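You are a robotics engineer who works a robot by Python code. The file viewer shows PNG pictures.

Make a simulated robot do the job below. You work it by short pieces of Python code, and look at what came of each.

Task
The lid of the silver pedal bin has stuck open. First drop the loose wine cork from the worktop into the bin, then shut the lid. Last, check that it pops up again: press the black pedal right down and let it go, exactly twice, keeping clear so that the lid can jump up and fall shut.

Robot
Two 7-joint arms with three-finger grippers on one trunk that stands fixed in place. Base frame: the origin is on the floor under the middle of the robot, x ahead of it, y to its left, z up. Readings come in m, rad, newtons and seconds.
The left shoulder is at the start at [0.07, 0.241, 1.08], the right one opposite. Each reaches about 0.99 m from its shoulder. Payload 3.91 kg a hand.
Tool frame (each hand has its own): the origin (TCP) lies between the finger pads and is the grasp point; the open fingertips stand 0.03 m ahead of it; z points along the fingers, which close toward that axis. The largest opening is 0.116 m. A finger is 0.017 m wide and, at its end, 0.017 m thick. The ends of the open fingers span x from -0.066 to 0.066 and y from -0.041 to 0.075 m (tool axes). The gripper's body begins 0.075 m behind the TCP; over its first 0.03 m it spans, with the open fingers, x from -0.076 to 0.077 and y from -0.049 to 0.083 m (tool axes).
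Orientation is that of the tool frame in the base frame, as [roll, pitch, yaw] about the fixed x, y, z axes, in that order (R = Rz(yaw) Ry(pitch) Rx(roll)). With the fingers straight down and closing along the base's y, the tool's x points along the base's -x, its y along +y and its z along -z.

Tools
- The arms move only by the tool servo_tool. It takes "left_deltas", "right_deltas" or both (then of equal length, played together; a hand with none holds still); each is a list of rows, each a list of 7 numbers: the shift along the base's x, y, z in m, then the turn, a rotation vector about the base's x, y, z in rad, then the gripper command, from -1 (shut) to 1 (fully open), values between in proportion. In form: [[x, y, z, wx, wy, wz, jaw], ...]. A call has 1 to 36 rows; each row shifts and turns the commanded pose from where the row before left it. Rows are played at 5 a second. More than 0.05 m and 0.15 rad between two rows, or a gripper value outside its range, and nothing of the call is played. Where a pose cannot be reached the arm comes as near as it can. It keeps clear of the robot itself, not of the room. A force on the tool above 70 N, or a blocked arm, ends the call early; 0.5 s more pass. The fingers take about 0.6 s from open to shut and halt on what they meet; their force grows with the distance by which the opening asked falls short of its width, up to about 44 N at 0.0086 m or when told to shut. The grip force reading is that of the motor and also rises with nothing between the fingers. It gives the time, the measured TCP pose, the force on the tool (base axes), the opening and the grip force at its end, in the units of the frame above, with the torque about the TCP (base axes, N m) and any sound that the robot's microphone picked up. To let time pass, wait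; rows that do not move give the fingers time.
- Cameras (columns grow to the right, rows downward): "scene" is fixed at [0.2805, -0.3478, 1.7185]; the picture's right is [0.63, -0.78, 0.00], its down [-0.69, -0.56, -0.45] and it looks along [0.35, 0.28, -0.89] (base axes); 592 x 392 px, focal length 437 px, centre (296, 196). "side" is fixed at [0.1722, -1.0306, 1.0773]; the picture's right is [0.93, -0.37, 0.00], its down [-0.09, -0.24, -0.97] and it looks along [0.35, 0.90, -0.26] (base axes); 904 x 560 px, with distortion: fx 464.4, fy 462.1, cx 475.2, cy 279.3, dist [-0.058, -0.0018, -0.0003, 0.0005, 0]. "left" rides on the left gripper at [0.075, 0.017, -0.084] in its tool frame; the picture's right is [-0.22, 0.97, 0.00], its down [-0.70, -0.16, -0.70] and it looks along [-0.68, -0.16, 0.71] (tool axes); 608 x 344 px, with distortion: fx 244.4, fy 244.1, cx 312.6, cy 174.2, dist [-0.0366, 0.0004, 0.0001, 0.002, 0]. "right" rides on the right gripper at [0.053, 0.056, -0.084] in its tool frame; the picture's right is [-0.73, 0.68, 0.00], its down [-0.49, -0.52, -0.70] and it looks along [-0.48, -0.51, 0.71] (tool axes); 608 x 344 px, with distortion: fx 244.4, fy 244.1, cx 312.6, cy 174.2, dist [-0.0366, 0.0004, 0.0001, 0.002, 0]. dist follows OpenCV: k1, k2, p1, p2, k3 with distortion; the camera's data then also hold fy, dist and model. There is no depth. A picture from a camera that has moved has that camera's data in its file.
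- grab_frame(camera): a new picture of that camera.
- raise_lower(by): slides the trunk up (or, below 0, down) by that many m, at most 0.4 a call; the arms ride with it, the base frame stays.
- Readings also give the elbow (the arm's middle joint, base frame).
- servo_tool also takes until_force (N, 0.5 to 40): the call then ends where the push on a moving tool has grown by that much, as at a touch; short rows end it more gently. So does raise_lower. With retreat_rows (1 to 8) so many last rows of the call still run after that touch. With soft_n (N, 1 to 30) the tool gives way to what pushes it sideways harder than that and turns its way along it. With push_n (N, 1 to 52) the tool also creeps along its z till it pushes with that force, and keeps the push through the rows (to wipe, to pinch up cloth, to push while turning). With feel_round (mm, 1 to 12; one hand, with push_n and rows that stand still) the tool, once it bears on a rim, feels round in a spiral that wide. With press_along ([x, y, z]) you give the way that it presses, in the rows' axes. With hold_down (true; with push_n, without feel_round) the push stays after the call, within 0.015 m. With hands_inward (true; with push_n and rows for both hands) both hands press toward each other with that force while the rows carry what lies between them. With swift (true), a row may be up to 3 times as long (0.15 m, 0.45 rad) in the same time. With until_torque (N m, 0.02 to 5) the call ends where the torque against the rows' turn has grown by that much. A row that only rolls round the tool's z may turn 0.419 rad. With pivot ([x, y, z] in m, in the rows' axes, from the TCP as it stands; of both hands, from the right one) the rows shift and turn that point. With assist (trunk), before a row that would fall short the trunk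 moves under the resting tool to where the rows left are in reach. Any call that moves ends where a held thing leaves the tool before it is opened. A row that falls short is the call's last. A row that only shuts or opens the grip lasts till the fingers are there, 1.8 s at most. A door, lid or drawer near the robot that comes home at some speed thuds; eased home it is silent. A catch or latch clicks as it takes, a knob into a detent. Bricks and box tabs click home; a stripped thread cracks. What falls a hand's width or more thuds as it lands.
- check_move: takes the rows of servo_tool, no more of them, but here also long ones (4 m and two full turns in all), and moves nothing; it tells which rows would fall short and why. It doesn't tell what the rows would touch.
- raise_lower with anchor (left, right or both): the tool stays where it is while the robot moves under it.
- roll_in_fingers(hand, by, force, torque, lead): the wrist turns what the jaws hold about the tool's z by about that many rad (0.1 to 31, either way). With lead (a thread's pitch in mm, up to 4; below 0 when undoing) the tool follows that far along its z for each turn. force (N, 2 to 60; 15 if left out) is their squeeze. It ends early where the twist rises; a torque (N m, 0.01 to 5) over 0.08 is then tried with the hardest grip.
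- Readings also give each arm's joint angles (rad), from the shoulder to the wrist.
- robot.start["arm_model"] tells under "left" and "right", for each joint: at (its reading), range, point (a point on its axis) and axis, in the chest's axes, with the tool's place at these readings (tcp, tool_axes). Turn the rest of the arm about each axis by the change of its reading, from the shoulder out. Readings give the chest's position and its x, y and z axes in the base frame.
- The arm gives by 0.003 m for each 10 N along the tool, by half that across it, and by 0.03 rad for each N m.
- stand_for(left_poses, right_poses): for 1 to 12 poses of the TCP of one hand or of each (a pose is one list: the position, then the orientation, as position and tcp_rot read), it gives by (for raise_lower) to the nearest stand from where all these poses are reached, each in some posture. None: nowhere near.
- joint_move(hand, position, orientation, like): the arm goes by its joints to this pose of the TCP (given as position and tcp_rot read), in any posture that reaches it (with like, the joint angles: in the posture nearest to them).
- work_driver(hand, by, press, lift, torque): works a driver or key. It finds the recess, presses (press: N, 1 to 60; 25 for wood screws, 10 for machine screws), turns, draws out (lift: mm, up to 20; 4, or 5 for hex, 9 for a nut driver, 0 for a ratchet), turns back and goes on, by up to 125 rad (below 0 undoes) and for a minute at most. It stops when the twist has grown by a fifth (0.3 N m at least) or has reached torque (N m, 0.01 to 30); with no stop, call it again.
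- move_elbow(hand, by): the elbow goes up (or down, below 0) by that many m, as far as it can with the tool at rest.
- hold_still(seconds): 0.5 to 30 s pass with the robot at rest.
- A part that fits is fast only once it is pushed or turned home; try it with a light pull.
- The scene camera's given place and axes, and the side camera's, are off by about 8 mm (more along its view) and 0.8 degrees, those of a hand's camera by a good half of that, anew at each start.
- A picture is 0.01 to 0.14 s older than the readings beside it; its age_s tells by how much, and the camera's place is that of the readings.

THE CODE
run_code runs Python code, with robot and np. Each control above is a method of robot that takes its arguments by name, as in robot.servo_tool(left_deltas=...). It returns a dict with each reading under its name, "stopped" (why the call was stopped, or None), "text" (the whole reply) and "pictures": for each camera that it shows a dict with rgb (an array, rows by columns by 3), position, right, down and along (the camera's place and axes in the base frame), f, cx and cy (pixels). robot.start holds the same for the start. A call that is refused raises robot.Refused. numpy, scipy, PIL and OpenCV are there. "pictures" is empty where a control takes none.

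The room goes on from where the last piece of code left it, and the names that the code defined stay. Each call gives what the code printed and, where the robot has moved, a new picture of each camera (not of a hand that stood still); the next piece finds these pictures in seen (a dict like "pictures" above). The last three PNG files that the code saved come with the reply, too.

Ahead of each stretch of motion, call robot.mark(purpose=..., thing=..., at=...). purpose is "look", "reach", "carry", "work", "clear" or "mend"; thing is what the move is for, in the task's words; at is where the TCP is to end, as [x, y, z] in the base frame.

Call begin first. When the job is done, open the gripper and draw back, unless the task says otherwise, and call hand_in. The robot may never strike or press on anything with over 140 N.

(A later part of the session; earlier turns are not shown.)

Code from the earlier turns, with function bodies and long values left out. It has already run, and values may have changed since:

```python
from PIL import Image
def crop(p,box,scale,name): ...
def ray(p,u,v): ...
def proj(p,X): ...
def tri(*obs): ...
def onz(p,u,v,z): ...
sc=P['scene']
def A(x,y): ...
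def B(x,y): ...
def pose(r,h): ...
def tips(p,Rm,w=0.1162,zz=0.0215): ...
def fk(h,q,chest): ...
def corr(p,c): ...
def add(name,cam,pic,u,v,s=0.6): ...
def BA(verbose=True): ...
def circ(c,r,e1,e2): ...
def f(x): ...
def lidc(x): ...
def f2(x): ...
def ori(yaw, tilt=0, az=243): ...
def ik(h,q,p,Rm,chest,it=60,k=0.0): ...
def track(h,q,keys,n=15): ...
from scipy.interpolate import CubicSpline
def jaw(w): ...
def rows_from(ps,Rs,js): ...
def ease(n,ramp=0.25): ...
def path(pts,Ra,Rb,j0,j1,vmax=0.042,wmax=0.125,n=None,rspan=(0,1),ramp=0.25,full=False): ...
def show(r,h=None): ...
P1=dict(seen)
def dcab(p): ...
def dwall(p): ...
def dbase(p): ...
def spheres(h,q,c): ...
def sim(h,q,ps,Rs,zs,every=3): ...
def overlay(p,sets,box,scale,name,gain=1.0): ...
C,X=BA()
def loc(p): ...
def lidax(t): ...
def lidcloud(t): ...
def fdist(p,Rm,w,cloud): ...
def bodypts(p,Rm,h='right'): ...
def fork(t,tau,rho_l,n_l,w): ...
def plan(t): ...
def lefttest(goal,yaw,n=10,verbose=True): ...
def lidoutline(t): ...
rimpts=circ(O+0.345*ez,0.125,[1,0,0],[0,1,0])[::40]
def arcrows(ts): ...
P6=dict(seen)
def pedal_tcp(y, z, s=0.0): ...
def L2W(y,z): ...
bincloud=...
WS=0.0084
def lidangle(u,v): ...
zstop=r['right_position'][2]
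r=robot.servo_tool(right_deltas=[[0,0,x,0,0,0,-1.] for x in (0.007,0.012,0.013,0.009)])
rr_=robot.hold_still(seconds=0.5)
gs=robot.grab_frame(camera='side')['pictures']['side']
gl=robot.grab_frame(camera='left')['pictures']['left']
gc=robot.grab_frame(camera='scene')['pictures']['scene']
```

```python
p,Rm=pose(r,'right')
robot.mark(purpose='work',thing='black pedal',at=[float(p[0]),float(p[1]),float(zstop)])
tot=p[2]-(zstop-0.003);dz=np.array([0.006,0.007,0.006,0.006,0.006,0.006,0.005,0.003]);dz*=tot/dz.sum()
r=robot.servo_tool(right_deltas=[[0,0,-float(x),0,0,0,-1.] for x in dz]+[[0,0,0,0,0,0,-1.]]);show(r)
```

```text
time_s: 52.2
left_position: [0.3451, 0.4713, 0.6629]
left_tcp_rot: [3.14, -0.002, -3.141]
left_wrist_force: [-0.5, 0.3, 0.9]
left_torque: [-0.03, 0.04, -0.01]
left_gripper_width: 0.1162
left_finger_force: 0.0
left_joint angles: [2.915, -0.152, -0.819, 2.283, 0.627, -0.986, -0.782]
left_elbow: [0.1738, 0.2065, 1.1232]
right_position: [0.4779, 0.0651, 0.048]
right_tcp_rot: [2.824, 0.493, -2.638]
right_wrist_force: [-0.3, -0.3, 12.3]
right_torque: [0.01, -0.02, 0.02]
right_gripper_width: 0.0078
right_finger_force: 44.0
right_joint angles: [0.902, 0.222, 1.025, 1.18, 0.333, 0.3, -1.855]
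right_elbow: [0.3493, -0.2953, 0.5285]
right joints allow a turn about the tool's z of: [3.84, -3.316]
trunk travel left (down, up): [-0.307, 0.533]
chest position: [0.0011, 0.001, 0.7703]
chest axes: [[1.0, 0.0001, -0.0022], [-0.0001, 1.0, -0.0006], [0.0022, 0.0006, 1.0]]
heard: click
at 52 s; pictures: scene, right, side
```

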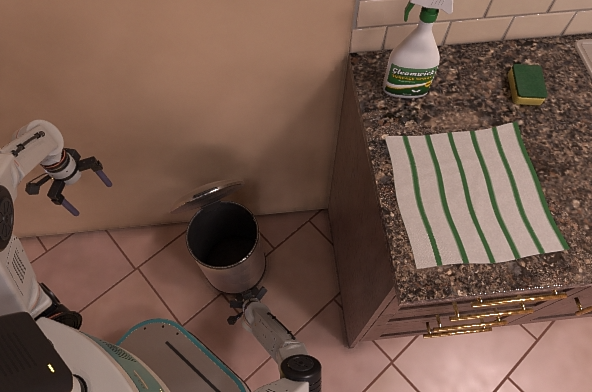

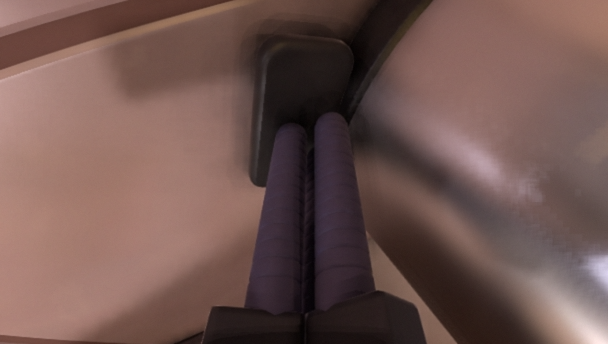

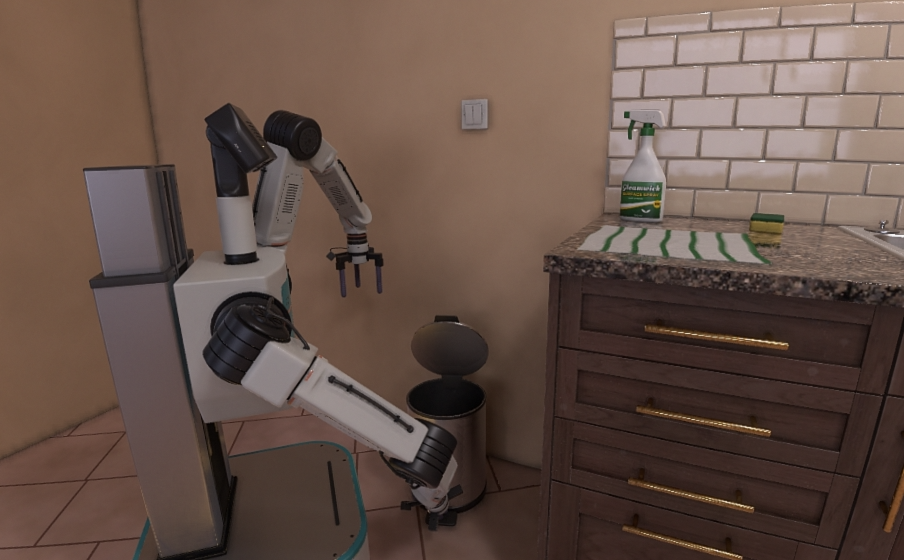

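```python
p,Rm=pose(r,'right');goal=np.array([0.455,-0.065,0.24])
rows=[[0,0,x,0,0,0,-1.] for x in (0.008,0.014,0.02)]
p1=p+[0,0,0.039]
cs=CubicSpline([0,0.25,1],[p1,p1+[-0.005,-0.018,0.047],goal],bc_type='natural')
u=np.r_[0,np.cumsum([.13,.16,.17,.17,.15,.11,.075,.035])];ps=cs(u);ws=[0.0,0.0,0.0,0.02,0.05,0.08,0.105,0.1162,0.1162]
rows+=rows_from(ps,[Rm]*len(ps),[jaw(w) for w in ws])
clear=[fdist(a,Rm,max(w,WS),bincloud).min().round(3) for a,w in zip(ps,ws)];print(clear)
Q=sim('right',r['right_joint angles'],ps,[Rm]*len(ps),0.77,4)
ck=robot.check_move(right_deltas=rows)['text'];print(ck)
if 'every row' in ck and min(clear)>0.008:
    robot.mark(purpose='clear',thing='black pedal',at=[float(x) for x in goal])
    r=robot.servo_tool(right_deltas=rows);show(r)
```

```text
[np.float64(0.011), np.float64(0.019), np.float64(0.032), np.float64(0.05), np.float64(0.068), np.float64(0.085), np.float64(0.099), np.float64(0.109), np.float64(0.115)]
0 [0.48 0.07 0.09] q [ 0.97  0.28  1.02  1.33  0.32  0.38 -1.86] e 0.0 elb [ 0.36 -0.32  0.55] cab 0.116 wall 0.326 base 0.110
4 [ 0.46 -0.    0.19] q [ 1.18  0.55  0.98  1.77  0.3   0.51 -1.89] e 0.0 elb [ 0.37 -0.41  0.63] cab 0.095 wall 0.383 base 0.096
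8 [ 0.46 -0.06  0.24] q [ 1.32  0.74  0.9   1.95  0.34  0.49 -1.94] e 0.0 elb [ 0.35 -0.47  0.68] cab 0.110 wall 0.434 base 0.095
every row is in reach
time_s: 57.1
left_position: [0.3454, 0.4709, 0.6632]
left_tcp_rot: [3.14, -0.002, -3.141]
left_wrist_force: [0.3, 0.4, 0.3]
left_torque: [-0.03, 0.0, 0.01]
left_gripper_width: 0.1162
left_finger_force: 0.1
left_joint angles: [2.916, -0.155, -0.82, 2.281, 0.627, -0.991, -0.778]
left_elbow: [0.1736, 0.2083, 1.1239]
right_position: [0.4551, -0.0653, 0.2399]
right_tcp_rot: [2.828, 0.494, -2.636]
right_wrist_force: [-0.2, 0.0, -0.9]
right_torque: [0.01, -0.02, 0.01]
right_gripper_width: 0.1158
right_finger_force: 0.1
right_joint angles: [1.34, 0.735, 0.892, 1.963, 0.33, 0.492, -1.923]
right_elbow: [0.3481, -0.4684, 0.6822]
right joints allow a turn about the tool's z of: [6.283, -3.142]
trunk travel left (down, up): [-0.307, 0.533]
chest position: [0.0016, -0.0, 0.7686]
chest axes: [[1.0, 0.0, -0.003], [0.0, 1.0, 0.0], [0.003, 0.0, 1.0]]
heard: thud
at 57 s; pictures: scene, right, side
```

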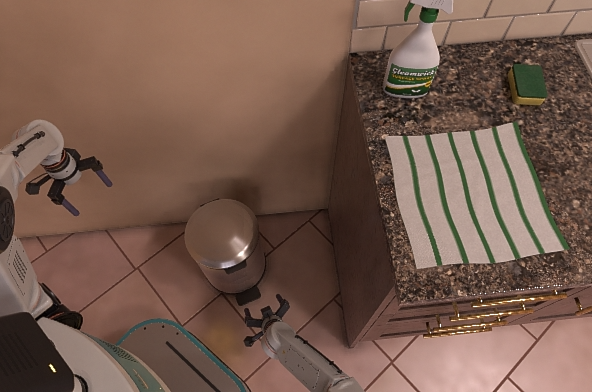

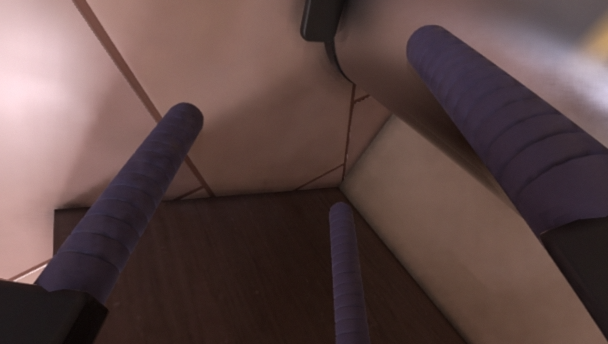

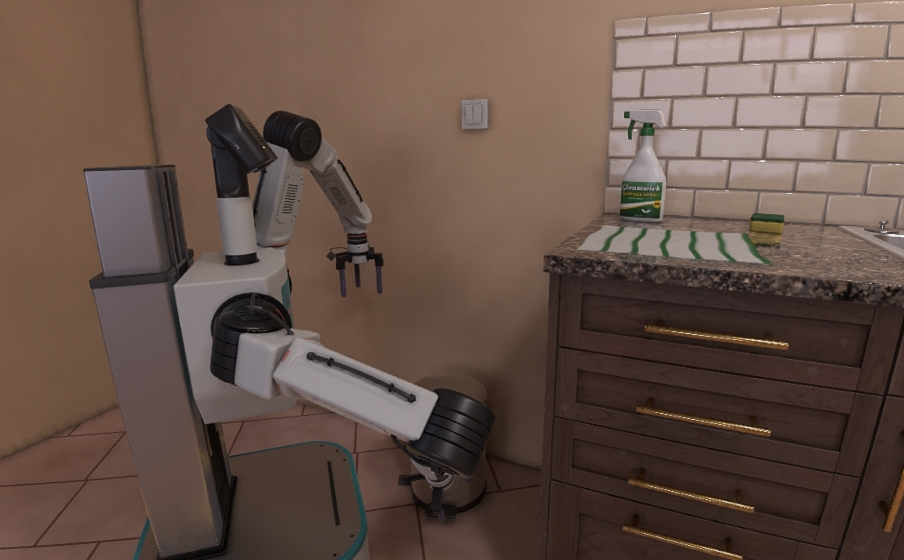

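```python
gl=robot.grab_frame(camera='left')['pictures']['left'];gc=robot.grab_frame(camera='scene')['pictures']['scene']
overlay(corr(gl,C['left']),[rimpts],(130,30,310,230),4,'a.png',1.5)
a_=np.hstack([P1['scene']['rgb'][145:320,155:290],P6['scene']['rgb'][145:320,155:290],gc['rgb'][145:320,155:290]])
Image.fromarray(a_).resize((a_.shape[1]*3,a_.shape[0]*3),Image.BICUBIC).save('b.png')
a_=np.hstack([sc['rgb'][0:300,340:592],gc['rgb'][0:300,340:592]])
Image.fromarray(a_).resize((a_.shape[1]*2,a_.shape[0]*2),Image.BICUBIC).save('c.png')
```

```text
at 57 s; pictures: a.png, b.png, c.png
```

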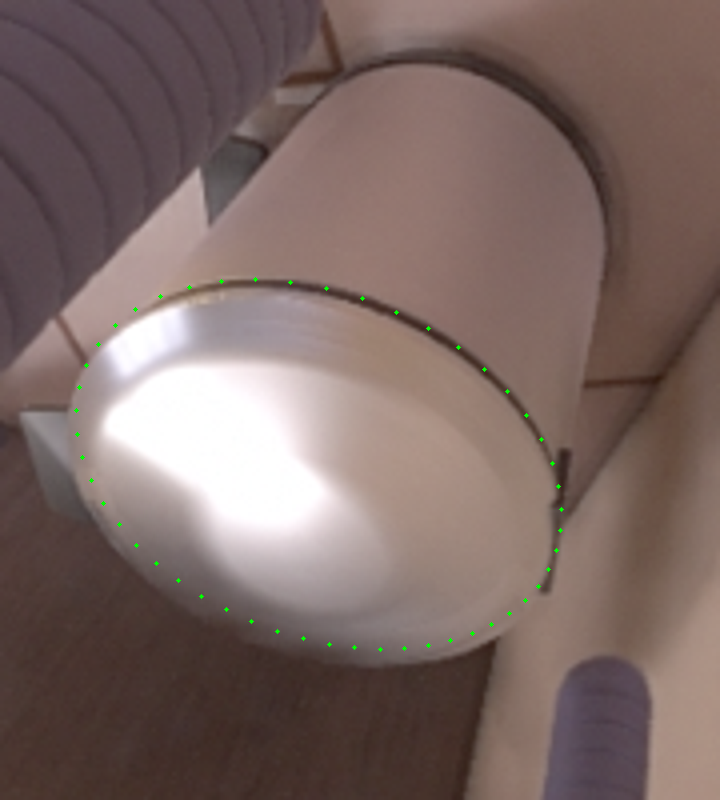

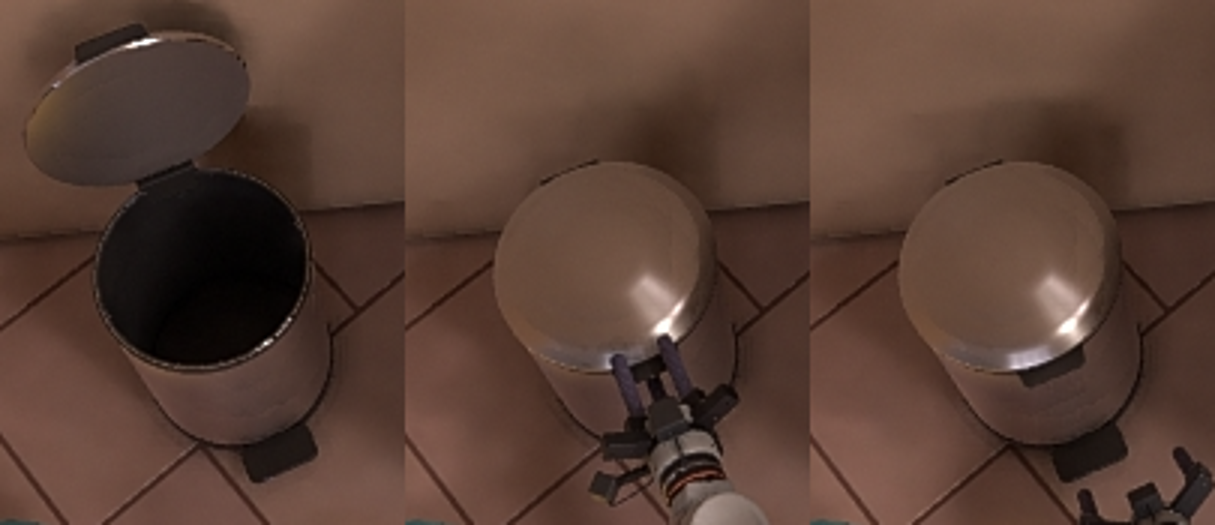

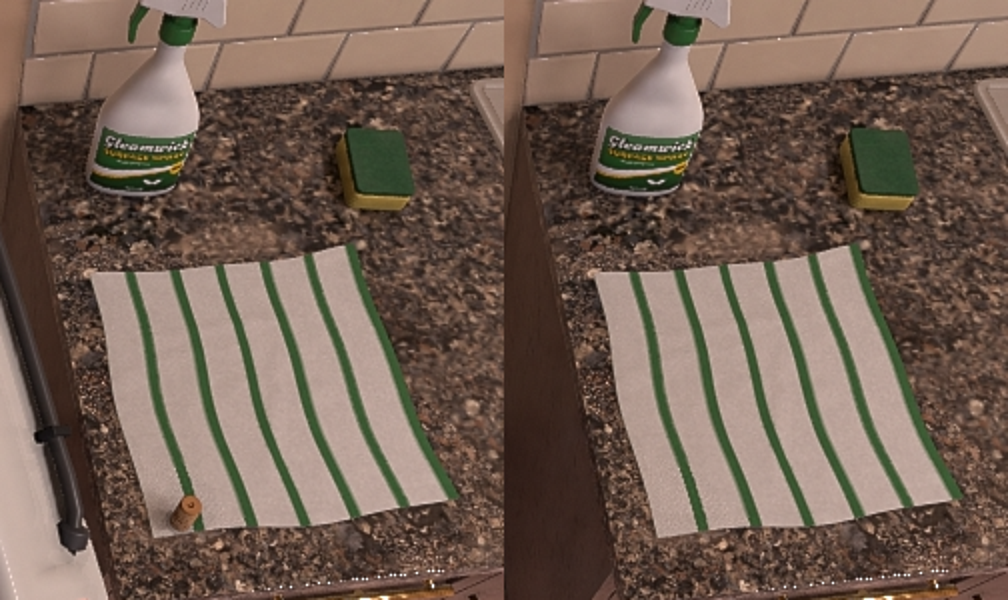

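Request:
hand_in()

```text
Handed in.
```

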